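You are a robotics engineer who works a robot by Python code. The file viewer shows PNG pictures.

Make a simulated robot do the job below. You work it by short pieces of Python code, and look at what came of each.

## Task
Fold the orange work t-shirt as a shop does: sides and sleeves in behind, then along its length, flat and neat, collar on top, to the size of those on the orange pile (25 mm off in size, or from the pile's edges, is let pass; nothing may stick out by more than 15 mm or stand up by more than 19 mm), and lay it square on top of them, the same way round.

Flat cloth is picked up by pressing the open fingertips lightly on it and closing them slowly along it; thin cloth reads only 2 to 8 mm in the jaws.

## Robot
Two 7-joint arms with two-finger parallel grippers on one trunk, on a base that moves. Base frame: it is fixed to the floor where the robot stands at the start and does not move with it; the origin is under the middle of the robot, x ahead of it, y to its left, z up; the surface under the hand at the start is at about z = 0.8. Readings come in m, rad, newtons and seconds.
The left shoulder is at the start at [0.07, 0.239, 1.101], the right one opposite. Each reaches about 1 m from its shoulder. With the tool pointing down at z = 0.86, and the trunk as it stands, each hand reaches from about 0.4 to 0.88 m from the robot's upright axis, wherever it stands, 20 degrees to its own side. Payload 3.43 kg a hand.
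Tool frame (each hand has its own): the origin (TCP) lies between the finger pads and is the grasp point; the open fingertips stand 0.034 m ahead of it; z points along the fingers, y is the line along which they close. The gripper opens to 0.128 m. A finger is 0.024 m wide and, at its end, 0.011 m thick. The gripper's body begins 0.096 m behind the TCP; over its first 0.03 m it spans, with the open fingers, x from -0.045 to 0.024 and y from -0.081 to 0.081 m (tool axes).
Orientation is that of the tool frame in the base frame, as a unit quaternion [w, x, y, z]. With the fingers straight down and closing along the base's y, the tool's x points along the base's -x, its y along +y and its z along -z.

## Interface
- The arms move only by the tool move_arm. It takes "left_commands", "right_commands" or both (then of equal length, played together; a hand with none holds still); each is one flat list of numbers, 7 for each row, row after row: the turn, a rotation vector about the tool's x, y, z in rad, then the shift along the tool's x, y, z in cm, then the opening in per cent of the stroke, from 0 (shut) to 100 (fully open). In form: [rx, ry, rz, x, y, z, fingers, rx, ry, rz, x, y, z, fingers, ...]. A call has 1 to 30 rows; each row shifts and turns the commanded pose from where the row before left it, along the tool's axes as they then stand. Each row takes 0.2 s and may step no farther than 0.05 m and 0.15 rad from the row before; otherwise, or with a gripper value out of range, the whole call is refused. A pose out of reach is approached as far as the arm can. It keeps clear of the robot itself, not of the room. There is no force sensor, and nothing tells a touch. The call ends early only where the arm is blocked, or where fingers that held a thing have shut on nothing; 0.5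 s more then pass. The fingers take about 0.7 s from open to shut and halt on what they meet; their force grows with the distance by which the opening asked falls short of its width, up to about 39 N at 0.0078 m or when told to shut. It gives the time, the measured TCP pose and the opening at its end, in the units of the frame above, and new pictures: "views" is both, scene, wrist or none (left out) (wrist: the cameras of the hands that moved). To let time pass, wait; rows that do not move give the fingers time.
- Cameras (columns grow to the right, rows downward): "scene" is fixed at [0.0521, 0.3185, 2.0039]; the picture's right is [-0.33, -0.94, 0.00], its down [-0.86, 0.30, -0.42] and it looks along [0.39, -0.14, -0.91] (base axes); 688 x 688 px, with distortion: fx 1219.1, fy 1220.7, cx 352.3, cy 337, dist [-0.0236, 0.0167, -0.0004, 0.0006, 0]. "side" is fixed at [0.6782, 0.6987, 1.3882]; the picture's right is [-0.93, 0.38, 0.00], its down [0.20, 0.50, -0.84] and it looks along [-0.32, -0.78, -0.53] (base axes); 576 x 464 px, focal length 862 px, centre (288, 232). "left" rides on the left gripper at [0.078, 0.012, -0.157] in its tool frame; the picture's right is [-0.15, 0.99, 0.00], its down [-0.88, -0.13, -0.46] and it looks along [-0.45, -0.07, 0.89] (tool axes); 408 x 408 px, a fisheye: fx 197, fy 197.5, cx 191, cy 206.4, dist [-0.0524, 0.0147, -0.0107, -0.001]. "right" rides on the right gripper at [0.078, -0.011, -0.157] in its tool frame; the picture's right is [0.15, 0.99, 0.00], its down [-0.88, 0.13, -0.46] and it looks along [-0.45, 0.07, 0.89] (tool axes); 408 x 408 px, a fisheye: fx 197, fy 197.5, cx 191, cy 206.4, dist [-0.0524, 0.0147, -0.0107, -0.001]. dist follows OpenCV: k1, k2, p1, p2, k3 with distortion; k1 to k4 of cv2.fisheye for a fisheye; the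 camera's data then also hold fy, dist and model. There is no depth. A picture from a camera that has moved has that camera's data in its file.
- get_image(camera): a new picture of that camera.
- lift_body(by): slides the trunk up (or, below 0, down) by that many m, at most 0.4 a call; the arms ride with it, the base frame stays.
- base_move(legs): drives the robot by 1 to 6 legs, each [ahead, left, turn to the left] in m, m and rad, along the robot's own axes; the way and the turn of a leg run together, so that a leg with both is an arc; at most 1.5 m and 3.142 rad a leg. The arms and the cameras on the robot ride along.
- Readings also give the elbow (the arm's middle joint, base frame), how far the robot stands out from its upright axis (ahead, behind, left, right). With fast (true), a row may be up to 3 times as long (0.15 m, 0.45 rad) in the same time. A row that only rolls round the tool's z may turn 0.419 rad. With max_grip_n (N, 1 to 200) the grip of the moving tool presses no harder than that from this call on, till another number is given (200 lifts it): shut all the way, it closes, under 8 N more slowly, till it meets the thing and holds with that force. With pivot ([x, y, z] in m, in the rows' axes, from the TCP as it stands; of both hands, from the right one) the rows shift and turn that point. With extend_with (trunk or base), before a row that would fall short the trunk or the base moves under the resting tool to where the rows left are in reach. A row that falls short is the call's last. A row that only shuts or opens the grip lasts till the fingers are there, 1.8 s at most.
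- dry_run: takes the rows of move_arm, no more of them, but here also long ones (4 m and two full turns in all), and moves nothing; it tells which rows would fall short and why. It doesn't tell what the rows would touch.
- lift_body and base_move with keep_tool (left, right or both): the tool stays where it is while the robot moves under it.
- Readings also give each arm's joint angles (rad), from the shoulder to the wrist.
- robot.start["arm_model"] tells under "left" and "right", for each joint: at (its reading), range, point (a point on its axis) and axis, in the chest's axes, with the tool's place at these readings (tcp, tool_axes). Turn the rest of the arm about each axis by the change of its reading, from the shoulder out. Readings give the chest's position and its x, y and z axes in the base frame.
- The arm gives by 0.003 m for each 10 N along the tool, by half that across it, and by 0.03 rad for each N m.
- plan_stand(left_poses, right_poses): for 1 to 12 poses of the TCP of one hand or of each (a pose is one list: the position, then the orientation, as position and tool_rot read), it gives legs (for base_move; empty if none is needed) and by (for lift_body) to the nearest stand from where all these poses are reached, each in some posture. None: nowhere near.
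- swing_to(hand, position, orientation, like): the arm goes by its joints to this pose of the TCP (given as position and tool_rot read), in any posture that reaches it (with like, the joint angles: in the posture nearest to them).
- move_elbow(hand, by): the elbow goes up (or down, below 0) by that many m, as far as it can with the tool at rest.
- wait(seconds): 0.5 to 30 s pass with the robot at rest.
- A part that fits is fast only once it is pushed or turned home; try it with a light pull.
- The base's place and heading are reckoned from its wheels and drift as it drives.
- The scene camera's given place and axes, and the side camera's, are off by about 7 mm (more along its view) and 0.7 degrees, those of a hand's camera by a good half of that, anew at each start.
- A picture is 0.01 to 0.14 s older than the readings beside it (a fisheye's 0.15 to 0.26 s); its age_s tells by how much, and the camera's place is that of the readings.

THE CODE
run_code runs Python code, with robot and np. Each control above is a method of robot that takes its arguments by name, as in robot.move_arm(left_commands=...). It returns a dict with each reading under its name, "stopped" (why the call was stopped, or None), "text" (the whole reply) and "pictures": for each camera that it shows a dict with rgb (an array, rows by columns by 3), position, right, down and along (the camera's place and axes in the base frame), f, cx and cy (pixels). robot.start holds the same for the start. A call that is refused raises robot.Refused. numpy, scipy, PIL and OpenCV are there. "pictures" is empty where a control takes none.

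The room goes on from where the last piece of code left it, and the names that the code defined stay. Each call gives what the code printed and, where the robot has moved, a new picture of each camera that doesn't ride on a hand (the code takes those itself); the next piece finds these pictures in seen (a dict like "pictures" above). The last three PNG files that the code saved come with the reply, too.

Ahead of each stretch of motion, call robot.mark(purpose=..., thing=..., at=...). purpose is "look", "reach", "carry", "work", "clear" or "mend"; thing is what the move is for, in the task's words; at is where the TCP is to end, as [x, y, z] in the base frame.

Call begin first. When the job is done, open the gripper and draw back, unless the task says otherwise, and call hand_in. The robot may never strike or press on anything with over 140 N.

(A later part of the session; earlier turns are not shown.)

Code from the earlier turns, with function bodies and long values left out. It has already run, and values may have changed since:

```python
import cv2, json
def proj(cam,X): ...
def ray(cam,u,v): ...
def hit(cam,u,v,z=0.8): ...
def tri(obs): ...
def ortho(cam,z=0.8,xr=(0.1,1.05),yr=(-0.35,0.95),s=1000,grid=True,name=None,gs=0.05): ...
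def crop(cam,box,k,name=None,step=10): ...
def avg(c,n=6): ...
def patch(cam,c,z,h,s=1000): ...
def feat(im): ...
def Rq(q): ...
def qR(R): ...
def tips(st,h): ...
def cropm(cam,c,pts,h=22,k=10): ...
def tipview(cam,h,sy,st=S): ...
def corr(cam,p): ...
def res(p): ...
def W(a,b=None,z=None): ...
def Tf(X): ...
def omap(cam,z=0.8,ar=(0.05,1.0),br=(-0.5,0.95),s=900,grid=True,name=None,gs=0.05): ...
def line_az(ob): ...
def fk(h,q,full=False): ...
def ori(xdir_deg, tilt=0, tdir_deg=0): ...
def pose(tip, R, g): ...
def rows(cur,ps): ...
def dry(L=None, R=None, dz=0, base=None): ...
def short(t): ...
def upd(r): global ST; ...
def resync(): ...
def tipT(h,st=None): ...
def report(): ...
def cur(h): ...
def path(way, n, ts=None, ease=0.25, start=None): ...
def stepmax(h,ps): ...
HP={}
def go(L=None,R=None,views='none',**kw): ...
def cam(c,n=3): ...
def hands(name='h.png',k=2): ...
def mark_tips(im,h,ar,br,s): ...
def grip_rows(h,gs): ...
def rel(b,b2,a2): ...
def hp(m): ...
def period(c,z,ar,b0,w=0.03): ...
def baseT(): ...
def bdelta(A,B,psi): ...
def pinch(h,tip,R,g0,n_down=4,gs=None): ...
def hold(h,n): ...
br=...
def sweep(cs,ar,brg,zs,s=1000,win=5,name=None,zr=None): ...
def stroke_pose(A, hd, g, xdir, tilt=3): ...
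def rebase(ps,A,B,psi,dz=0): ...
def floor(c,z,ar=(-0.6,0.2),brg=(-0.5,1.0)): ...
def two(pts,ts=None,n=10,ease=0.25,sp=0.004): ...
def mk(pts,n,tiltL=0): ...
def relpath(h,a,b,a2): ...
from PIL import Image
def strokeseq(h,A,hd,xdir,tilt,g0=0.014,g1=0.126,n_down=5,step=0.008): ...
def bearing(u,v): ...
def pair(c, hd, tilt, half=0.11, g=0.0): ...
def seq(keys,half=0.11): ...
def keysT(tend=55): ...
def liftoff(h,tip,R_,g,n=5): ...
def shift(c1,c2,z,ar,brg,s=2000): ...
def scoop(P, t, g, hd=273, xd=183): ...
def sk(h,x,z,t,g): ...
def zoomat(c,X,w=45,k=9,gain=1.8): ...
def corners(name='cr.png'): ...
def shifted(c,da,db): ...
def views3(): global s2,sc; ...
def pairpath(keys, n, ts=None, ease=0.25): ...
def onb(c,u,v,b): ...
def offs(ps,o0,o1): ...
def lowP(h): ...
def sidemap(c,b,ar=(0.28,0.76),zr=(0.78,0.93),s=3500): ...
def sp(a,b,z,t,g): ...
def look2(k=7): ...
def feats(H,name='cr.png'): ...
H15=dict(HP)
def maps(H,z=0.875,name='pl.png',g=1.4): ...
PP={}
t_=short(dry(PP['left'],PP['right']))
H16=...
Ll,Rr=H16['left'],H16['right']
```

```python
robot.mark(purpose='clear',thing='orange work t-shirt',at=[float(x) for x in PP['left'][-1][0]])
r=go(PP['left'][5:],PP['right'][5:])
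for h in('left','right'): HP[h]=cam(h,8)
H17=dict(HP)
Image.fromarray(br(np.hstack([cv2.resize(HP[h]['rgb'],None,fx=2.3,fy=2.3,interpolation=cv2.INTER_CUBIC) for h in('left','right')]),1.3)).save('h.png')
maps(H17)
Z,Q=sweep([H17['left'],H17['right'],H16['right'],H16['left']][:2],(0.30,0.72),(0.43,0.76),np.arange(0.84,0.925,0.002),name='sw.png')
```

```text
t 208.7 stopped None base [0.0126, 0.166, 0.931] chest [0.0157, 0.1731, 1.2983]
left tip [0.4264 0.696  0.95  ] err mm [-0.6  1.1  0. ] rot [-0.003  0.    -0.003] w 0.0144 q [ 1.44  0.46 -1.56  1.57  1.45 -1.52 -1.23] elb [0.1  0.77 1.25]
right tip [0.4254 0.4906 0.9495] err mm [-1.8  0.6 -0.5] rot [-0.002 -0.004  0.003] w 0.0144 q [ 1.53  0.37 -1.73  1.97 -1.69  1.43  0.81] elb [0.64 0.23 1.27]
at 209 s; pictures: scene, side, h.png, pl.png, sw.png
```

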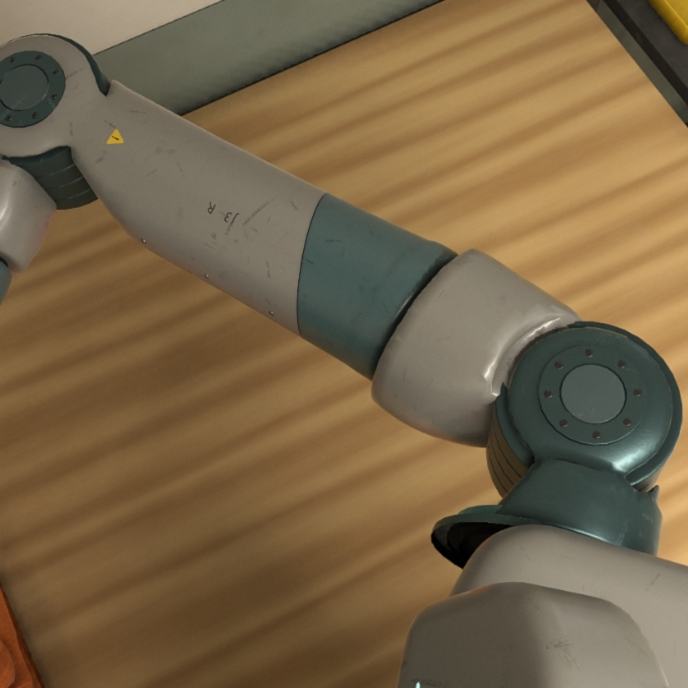

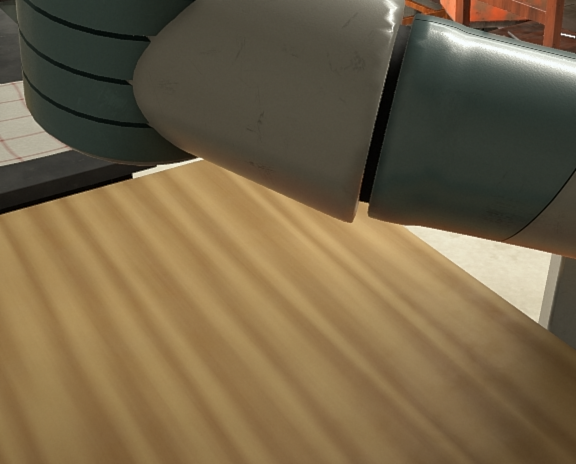

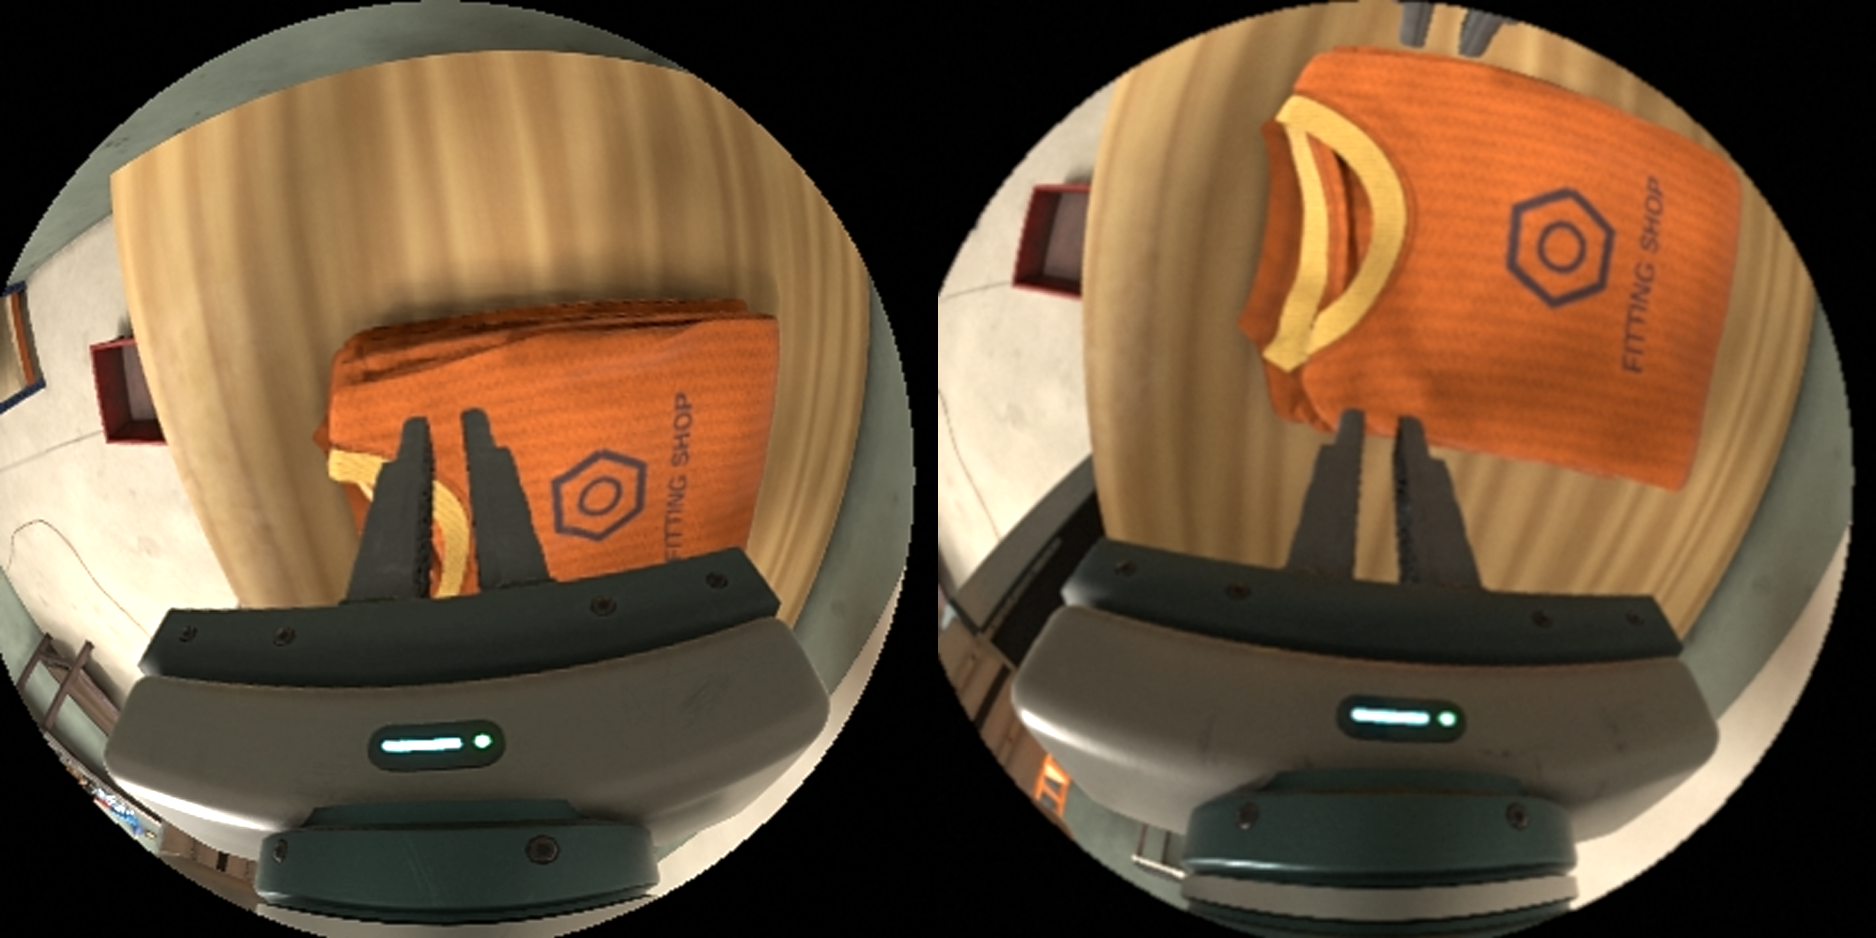

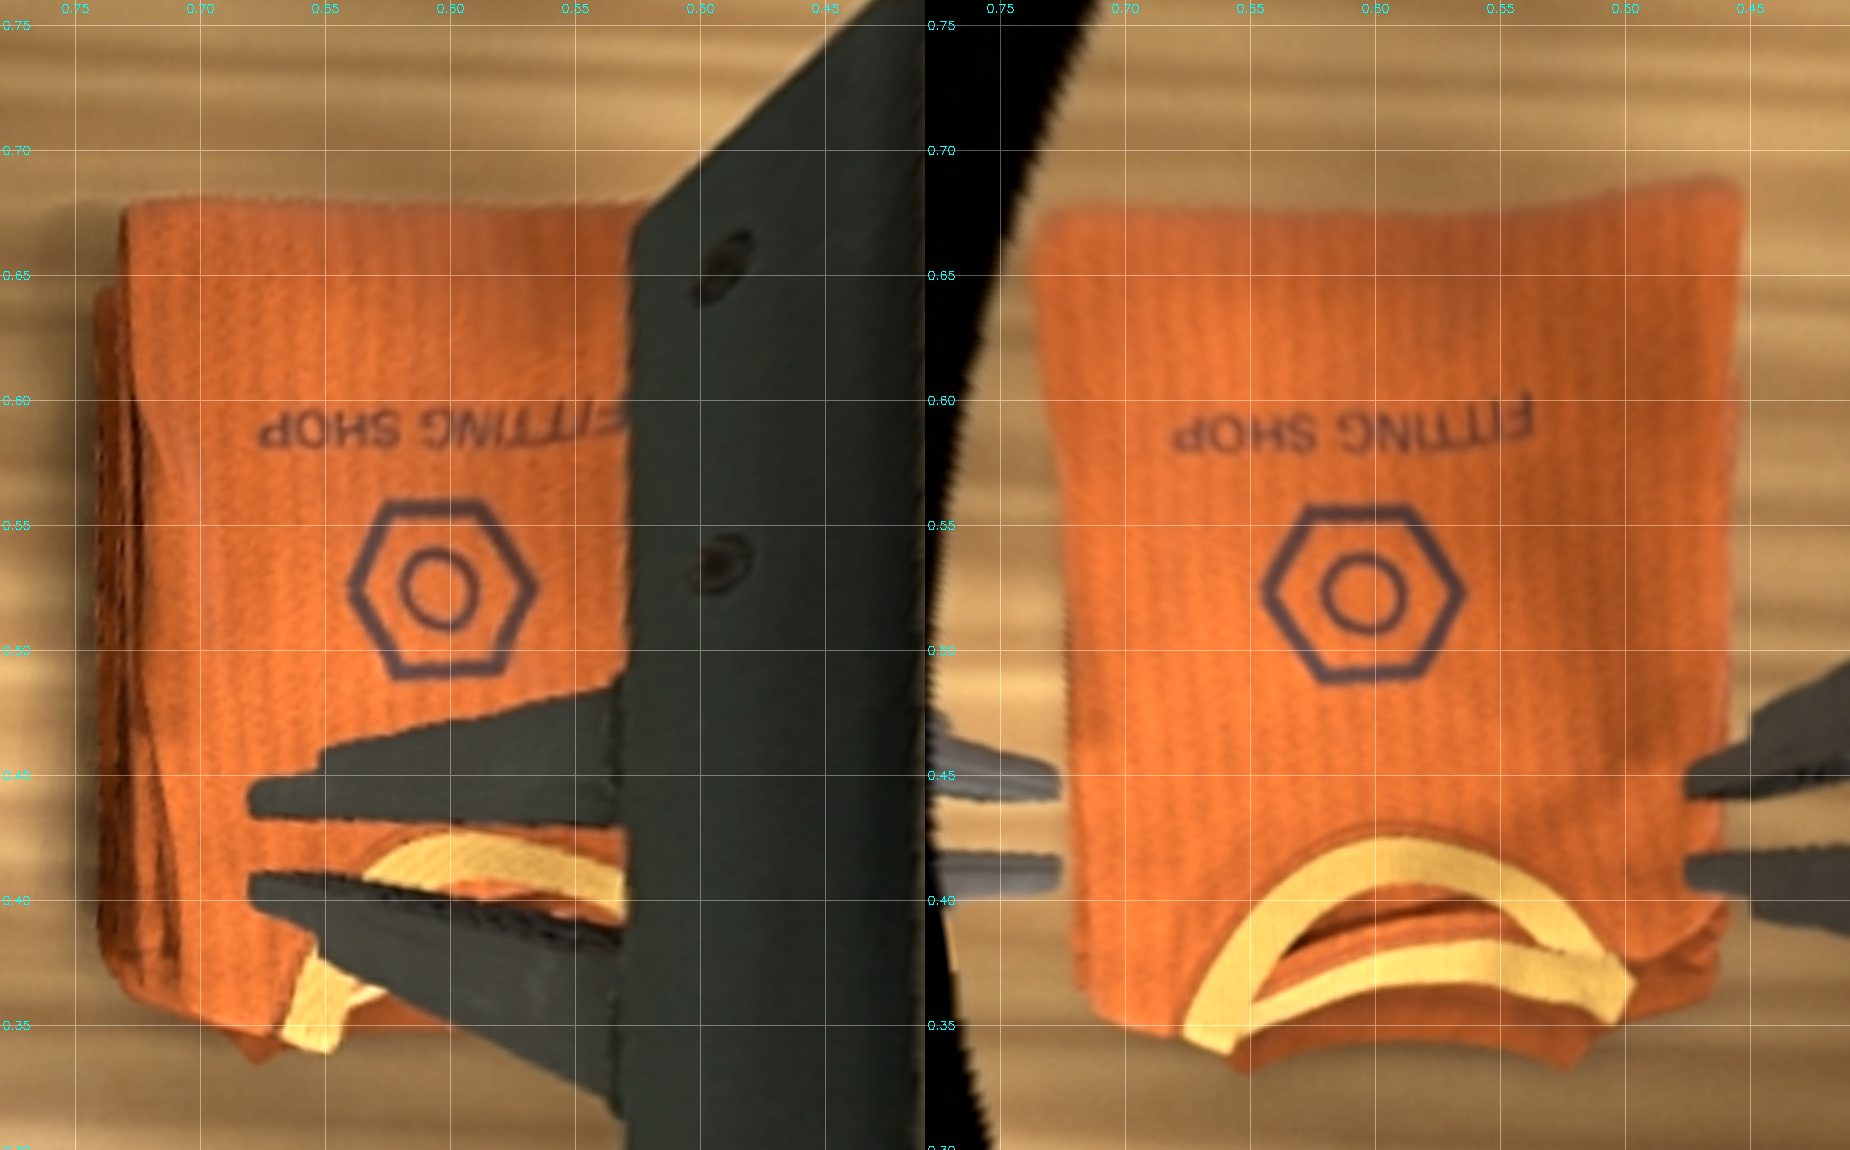

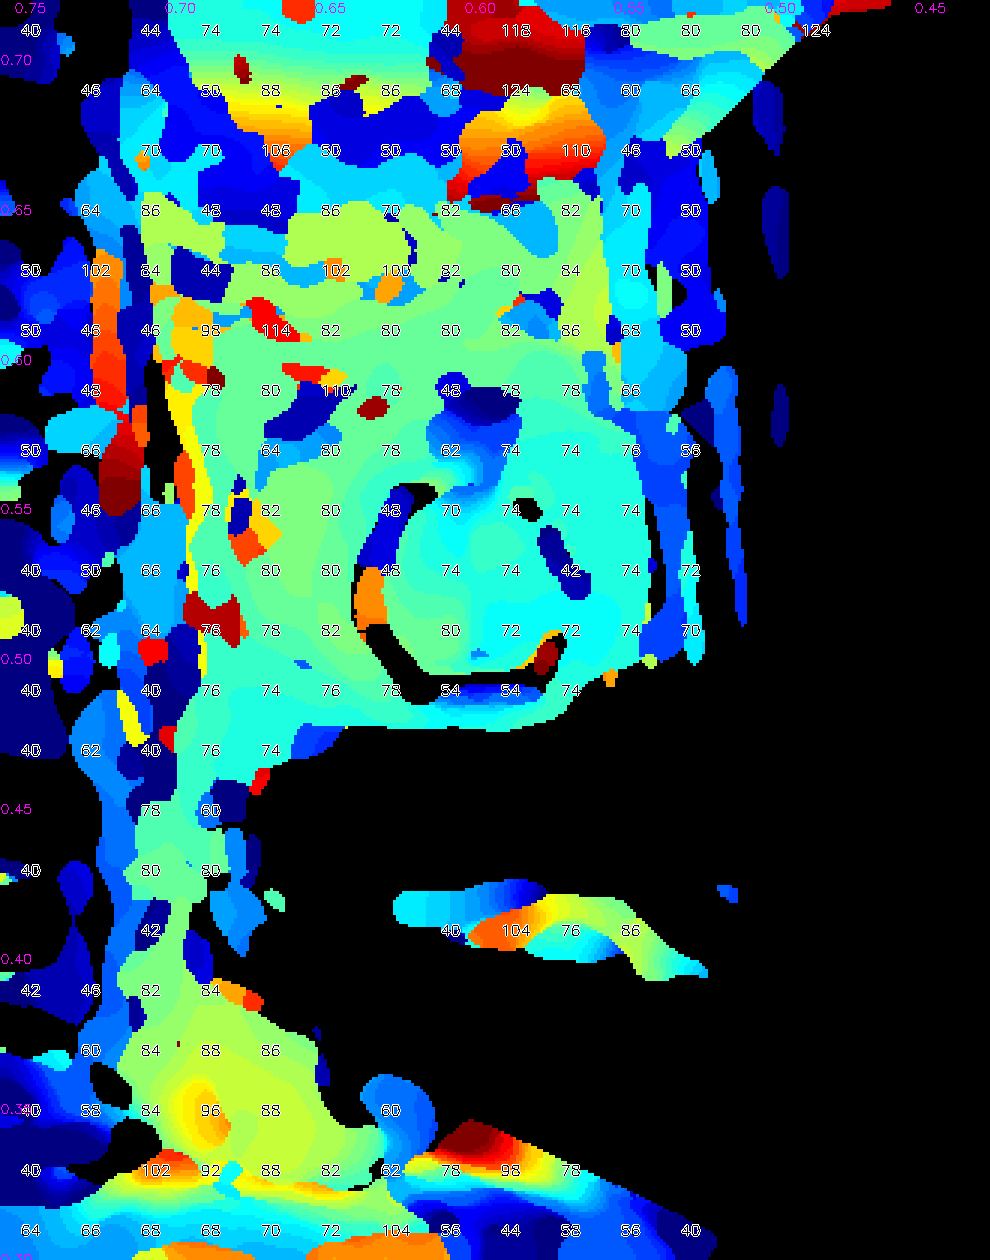

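```python
d=dict(H17['right']);d['rgb']=br(d['rgb'],1.6);crop(d,(120,10,230,200),8,'cr.png')
d=dict(H17['left']);d['rgb']=br(d['rgb'],1.8);crop(d,(125,120,350,230),8,'cl.png')
Ll,Rr=H17['left'],H17['right']
for n,o in {'L junction':[(Ll,143,196),(Rr,154,41)],'L tip':[(Ll,143.5,208),(Rr,147,52)],'pile L tip':[(Ll,135.5,190),(Rr,140.5,55)],'L shoulder':[(Ll,153,167),(Rr,166,24)],'L fold':[(Ll,338,139),(Rr,346,72)]}.items():
    X,e=tri(o);print(n,np.round(Tf(X),4),e)
```

```text
L junction [0.3491 0.6718 0.8885] [array([ 0.3, -0.1]), array([-0.4, -0.1])]
L tip [0.3441 0.6529 0.8892] [array([-0.3,  0.1]), array([0.3, 0.1])]
pile L tip [0.3203 0.6641 0.8373] [array([-0.2,  0. ]), array([0.2, 0. ])]
L shoulder [0.3638 0.7084 0.8763] [array([-4. ,  0.7]), array([4.1, 0.6])]
L fold [0.6608 0.7314 0.8895] [array([-2. , -0.4]), array([1.8, 0.8])]
at 209 s; pictures: cr.png, cl.png
```

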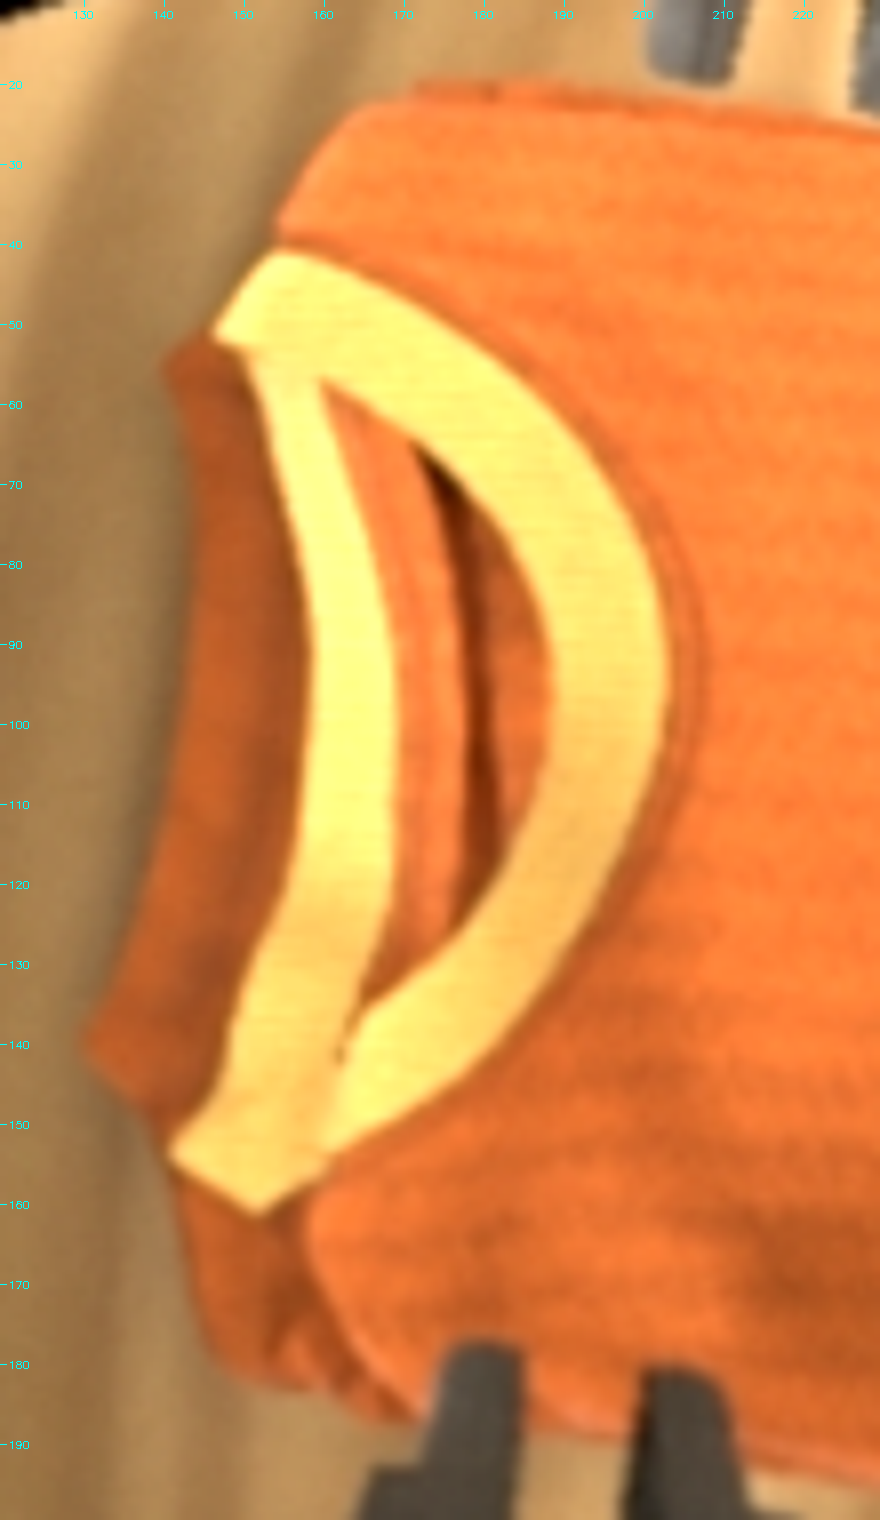

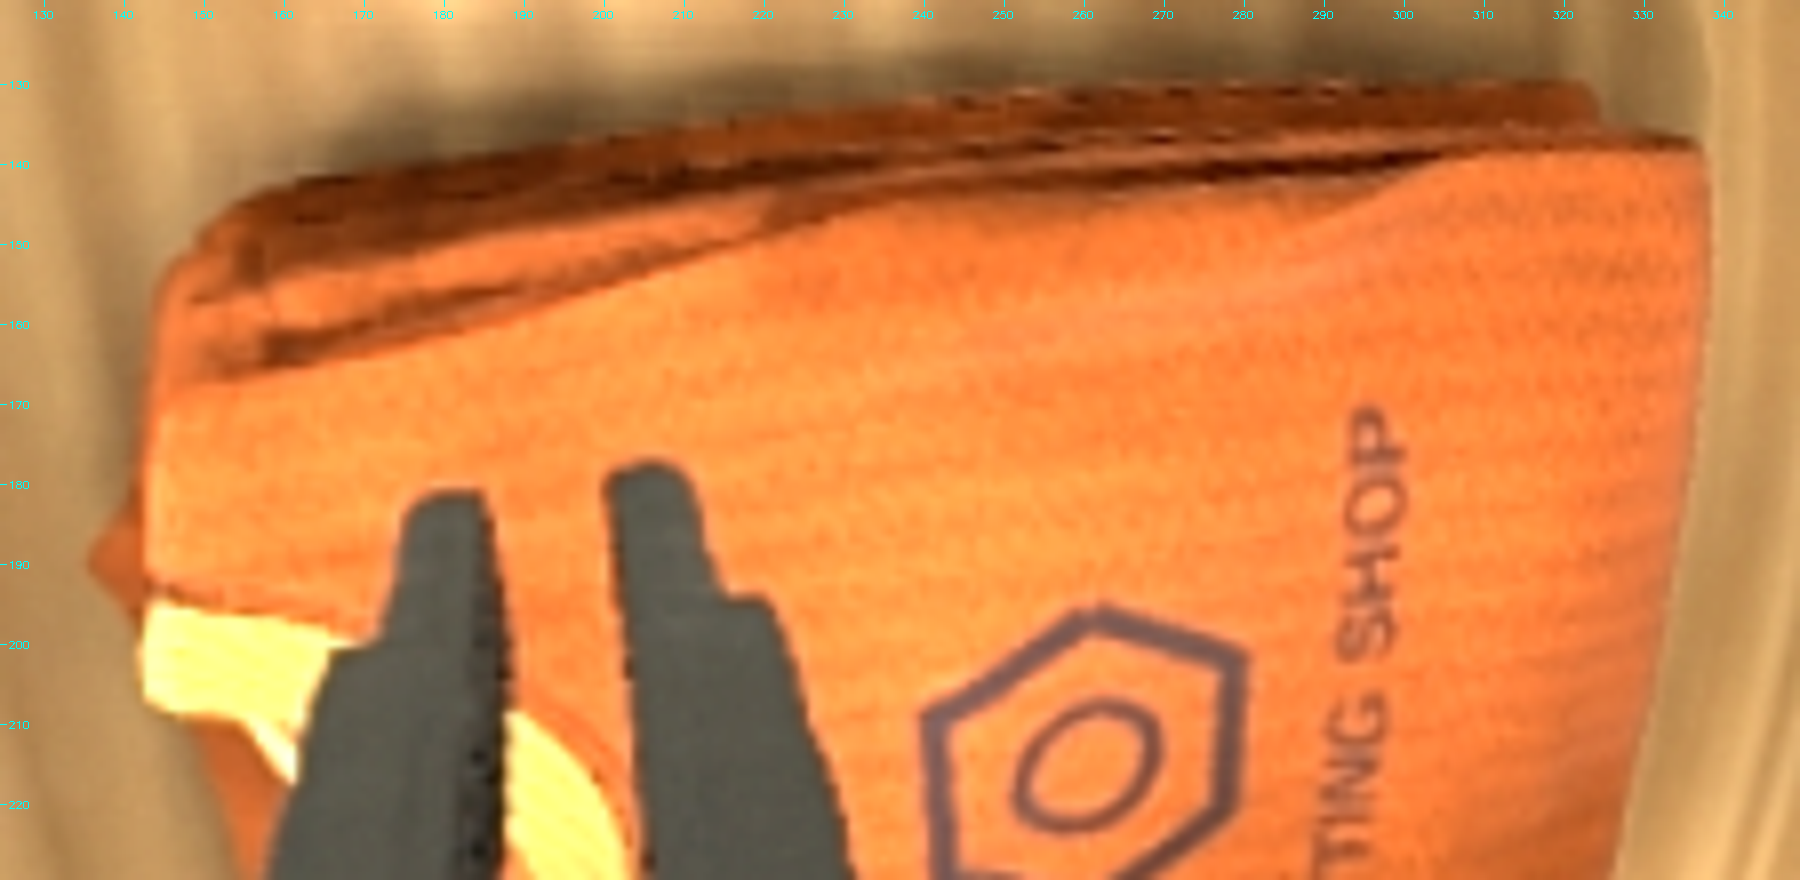

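```python
def tl(g,dz=0.0035): return min(6.0,np.degrees(np.arcsin(dz/(g+0.011)))+0.6)
AN={'left':np.array([0.462,0.686,0.870]),'right':np.array([0.478,0.492,0.870])}
PP={h:path([cur(h),stroke_pose(AN[h]+[-0.004,0,0.04],180,0.014,90,4),stroke_pose(AN[h],180,0.014,90,tl(0.014))],7,ease=0.45) for h in AN}
t_=short(dry(PP['left'],PP['right']));print(t_,stepmax('left',PP['left']))
robot.mark(purpose='work',thing='orange work t-shirt shoulders',at=[float(x) for x in PP['left'][-1][0]])
r=go(PP['left'],PP['right'])
look2();H18=dict(HP)
```

```text
every row is in reach (np.float64(0.025), np.float64(1.81))
t 210.9 stopped None base [0.0126, 0.166, 0.931] chest [0.0157, 0.1728, 1.2983]
left tip [0.4485 0.687  0.8718] err mm [-1.   1.   0.5] rot [-0.001  0.002 -0.001] w 0.0144 q [ 1.34  0.32 -1.61  1.33  1.41 -1.51 -1.31] elb [0.15 0.74 1.2 ]
right tip [0.4644 0.4922 0.8714] err mm [-1.4  0.2  0.1] rot [-0.    -0.005  0.003] w 0.0133 q [ 1.39  0.44 -1.75  1.81 -1.72  1.3   0.58] elb [0.65 0.2  1.22]
at 211 s; pictures: scene, side, h.png, cl.png, cr.png
```

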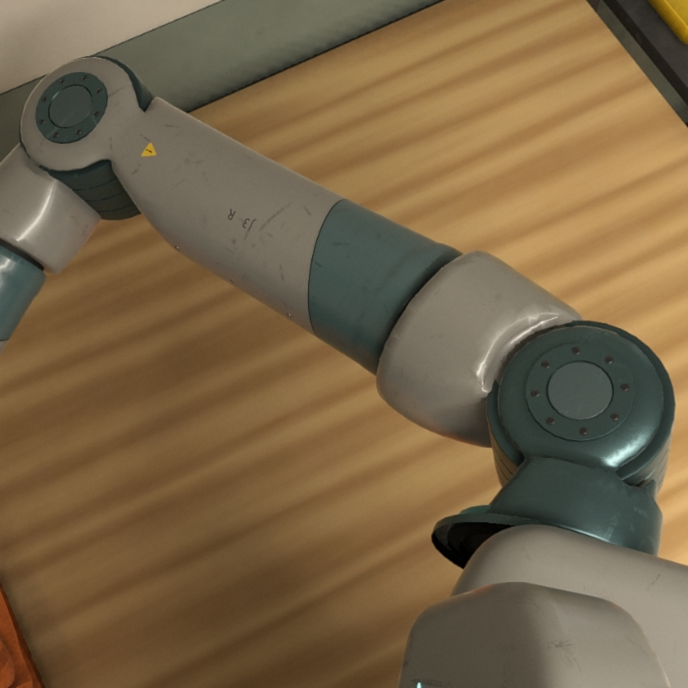

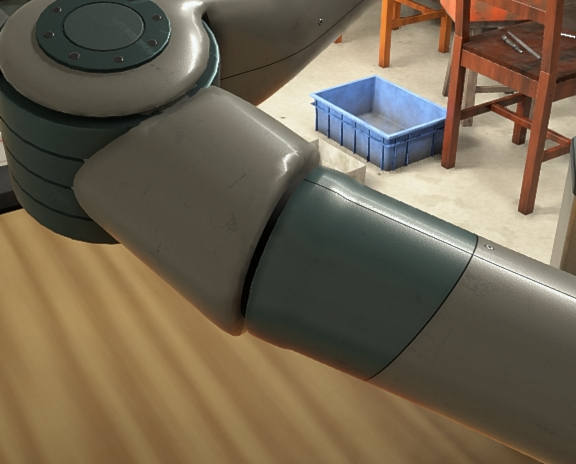

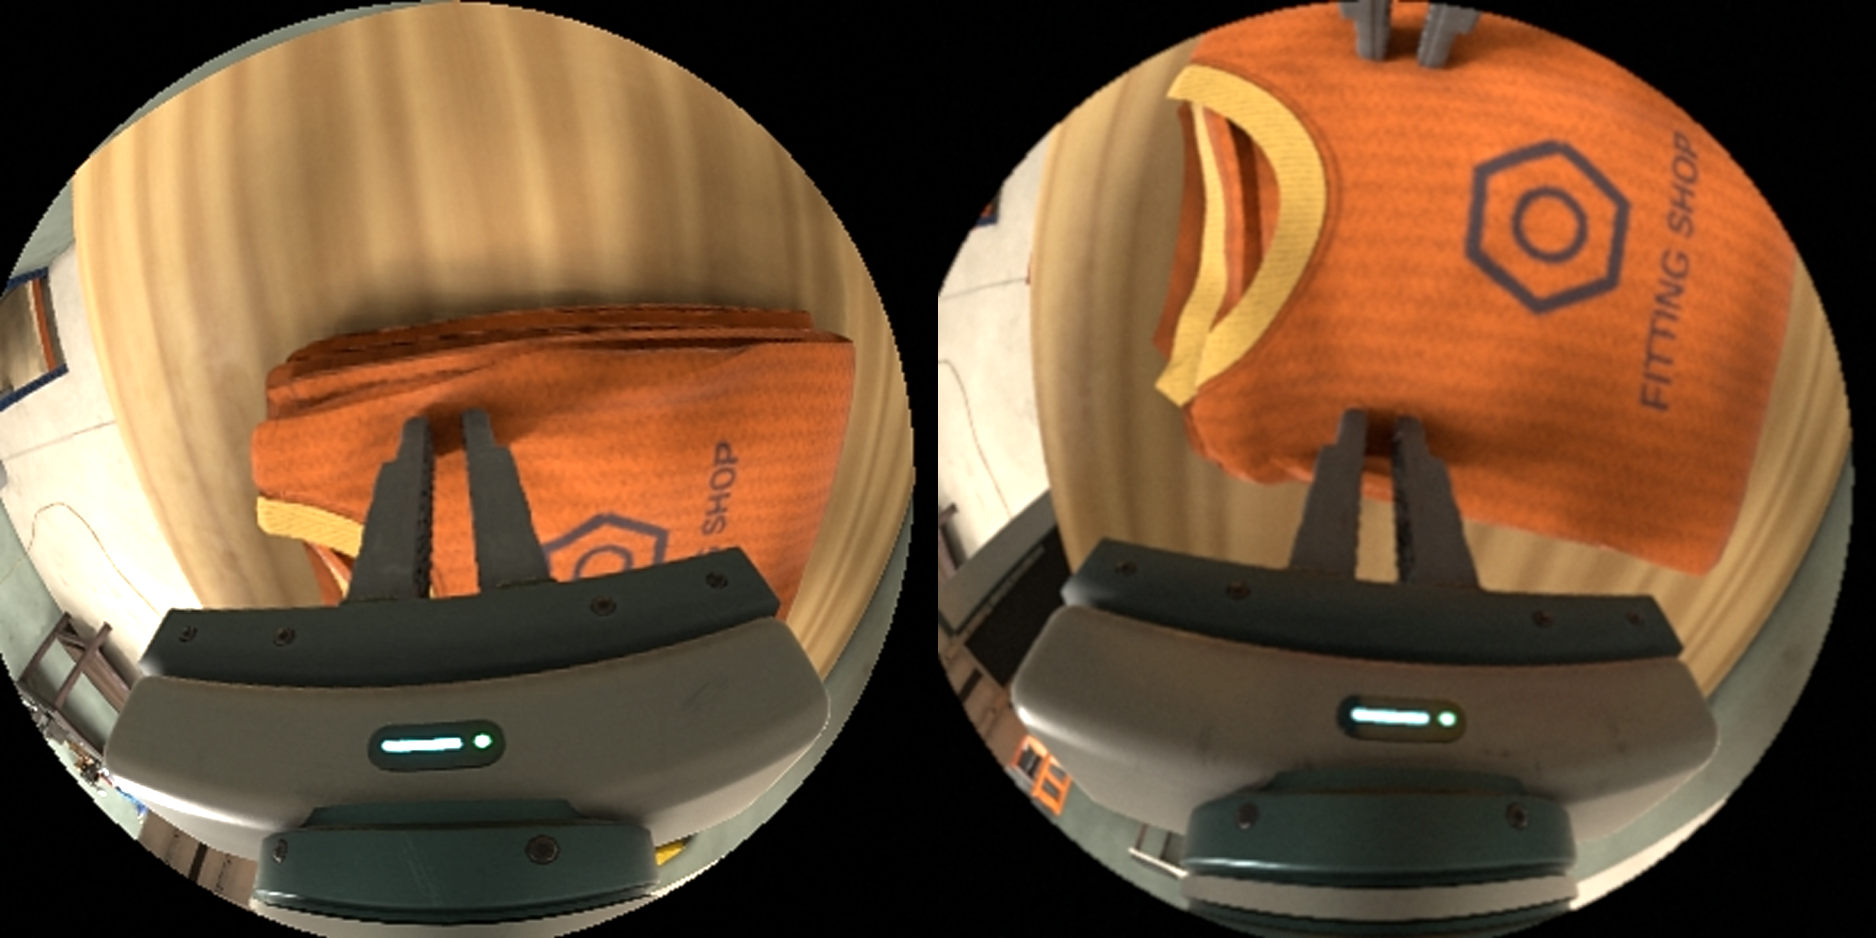

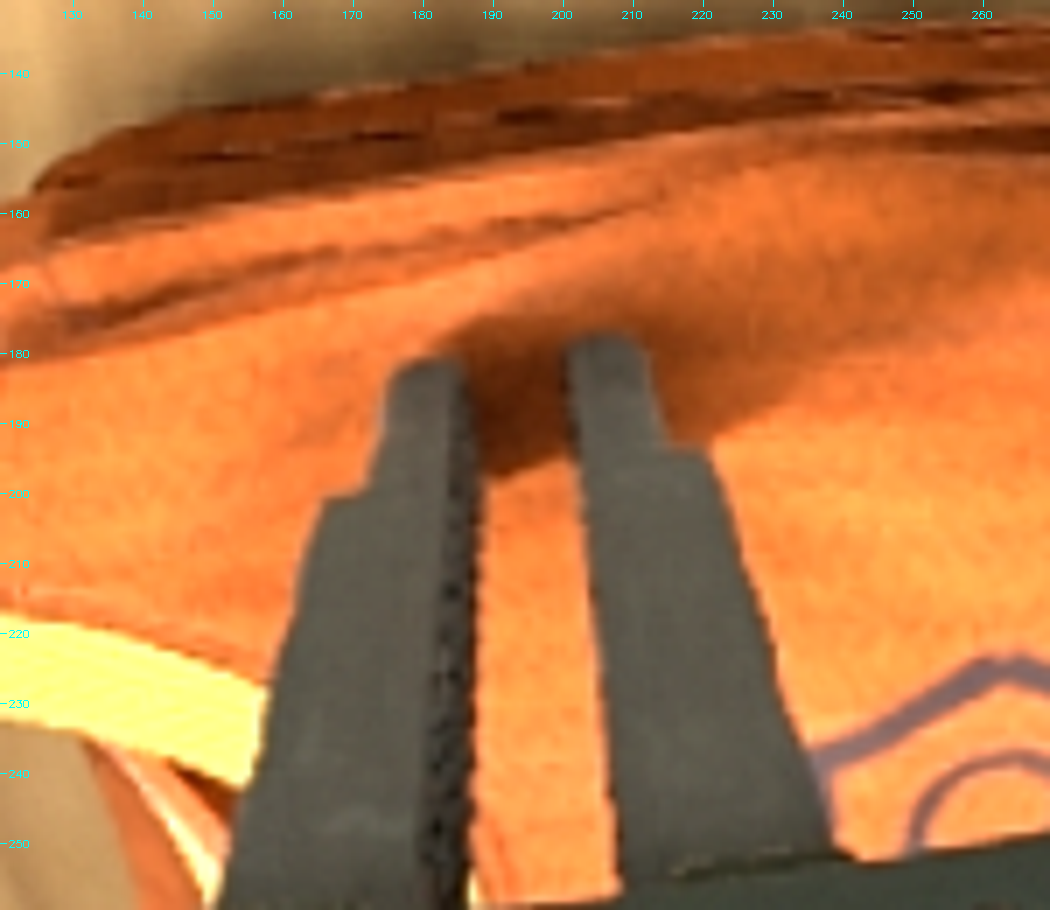

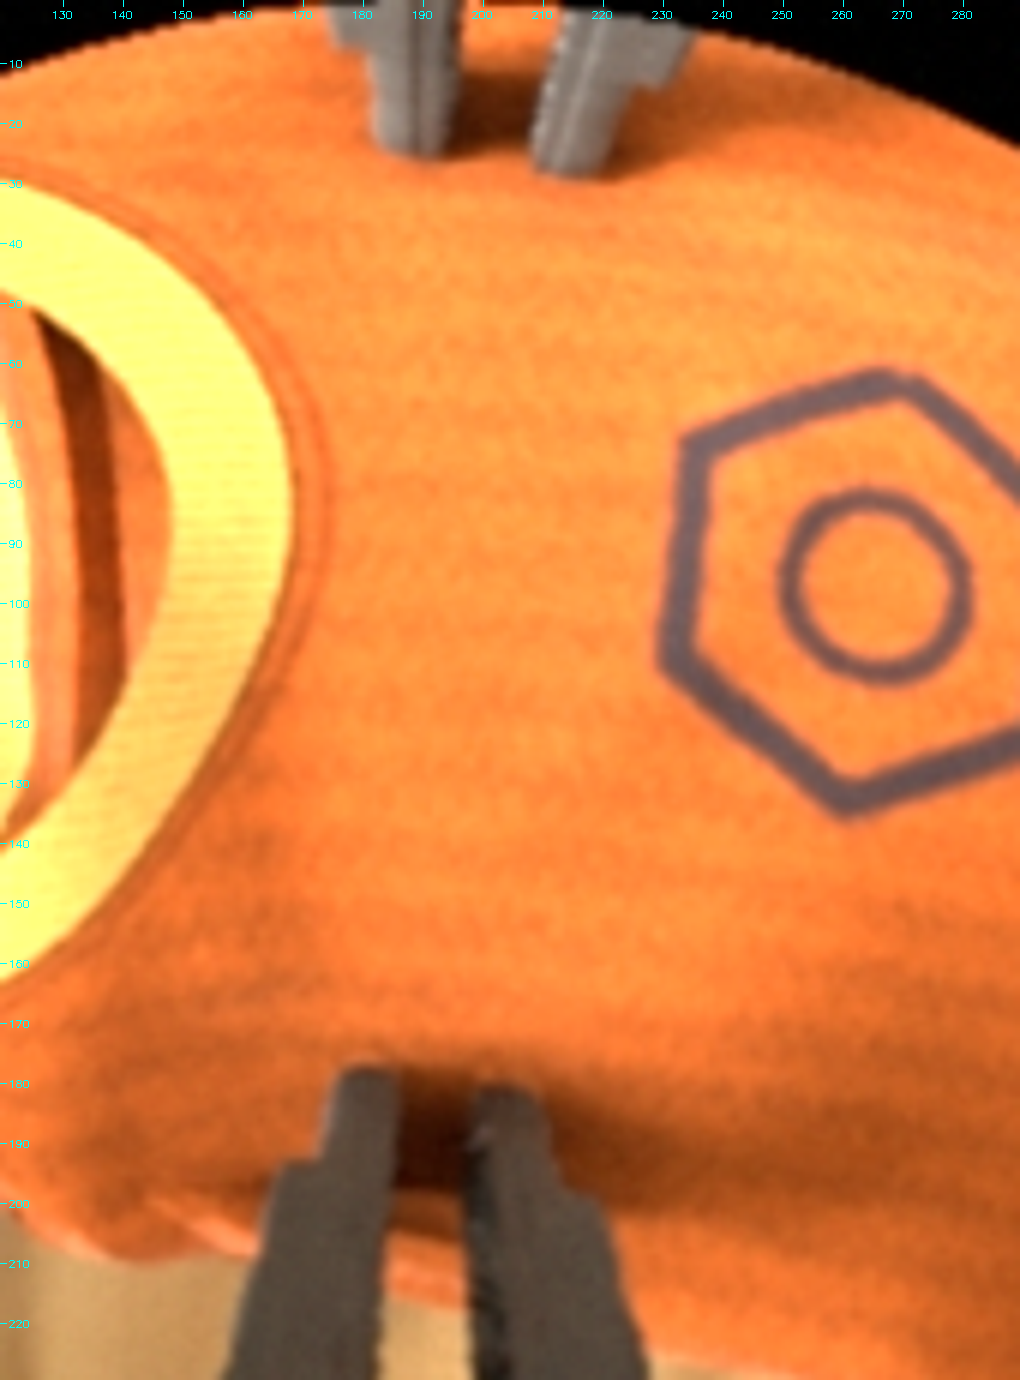

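```python
R1,R2=H17['right'],H18['right']
for n,o in {'R fold corner':[(R1,323,213),(R2,333,250)],'R collar tip':[(R1,140.5,153.5),(R2,94,168)],'R junction':[(R1,152,161),(R2,105,177)]}.items():
    X,e=tri(o);print(n,np.round(Tf(X),4),e)
for h in AN: AN[h]=AN[h]-[0,0,0.0012]
PP={h:[pose(*stroke_pose(AN[h],180,g,90,tl(g))) for g in [0.014]+list(np.arange(0.022,0.127,0.008))] for h in AN}
t_=short(dry(PP['left'],PP['right']));print(t_,stepmax('left',PP['left']))
robot.mark(purpose='work',thing='orange work t-shirt shoulders',at=[float(x) for x in PP['left'][-1][0]])
r=go(PP['left'],PP['right'])
look2();H19=dict(HP);maps(H19)
```

```text
R fold corner [0.6365 0.474  0.9217] [array([-1.4, -0.2]), array([1.8, 0.4])]
R collar tip [0.3525 0.5064 0.8846] [array([0.2, 1. ]), array([-0.2, -1.2])]
R junction [0.3704 0.4992 0.8899] [array([0.1, 0.7]), array([-0.2, -0.9])]
every row is in reach (np.float64(0.014), np.float64(0.45))
t 214.5 stopped None base [0.0126, 0.166, 0.931] chest [0.0154, 0.1728, 1.2977]
left tip [0.3928 0.6871 0.8718] err mm [-0.9  1.1  0.6] rot [-0.    -0.005 -0.003] w 0.1258 q [ 1.33  0.49 -1.62  1.61  1.36 -1.44 -1.2 ] elb [0.08 0.77 1.2 ]
right tip [0.4083 0.4926 0.8713] err mm [-1.5  0.5  0.1] rot [ 0.002 -0.008 -0.002] w 0.1258 q [ 1.4   0.34 -1.79  1.92 -1.81  1.35  0.81] elb [0.63 0.24 1.22]
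at 215 s; pictures: scene, side, cl.png, cr.png, pl.png
```

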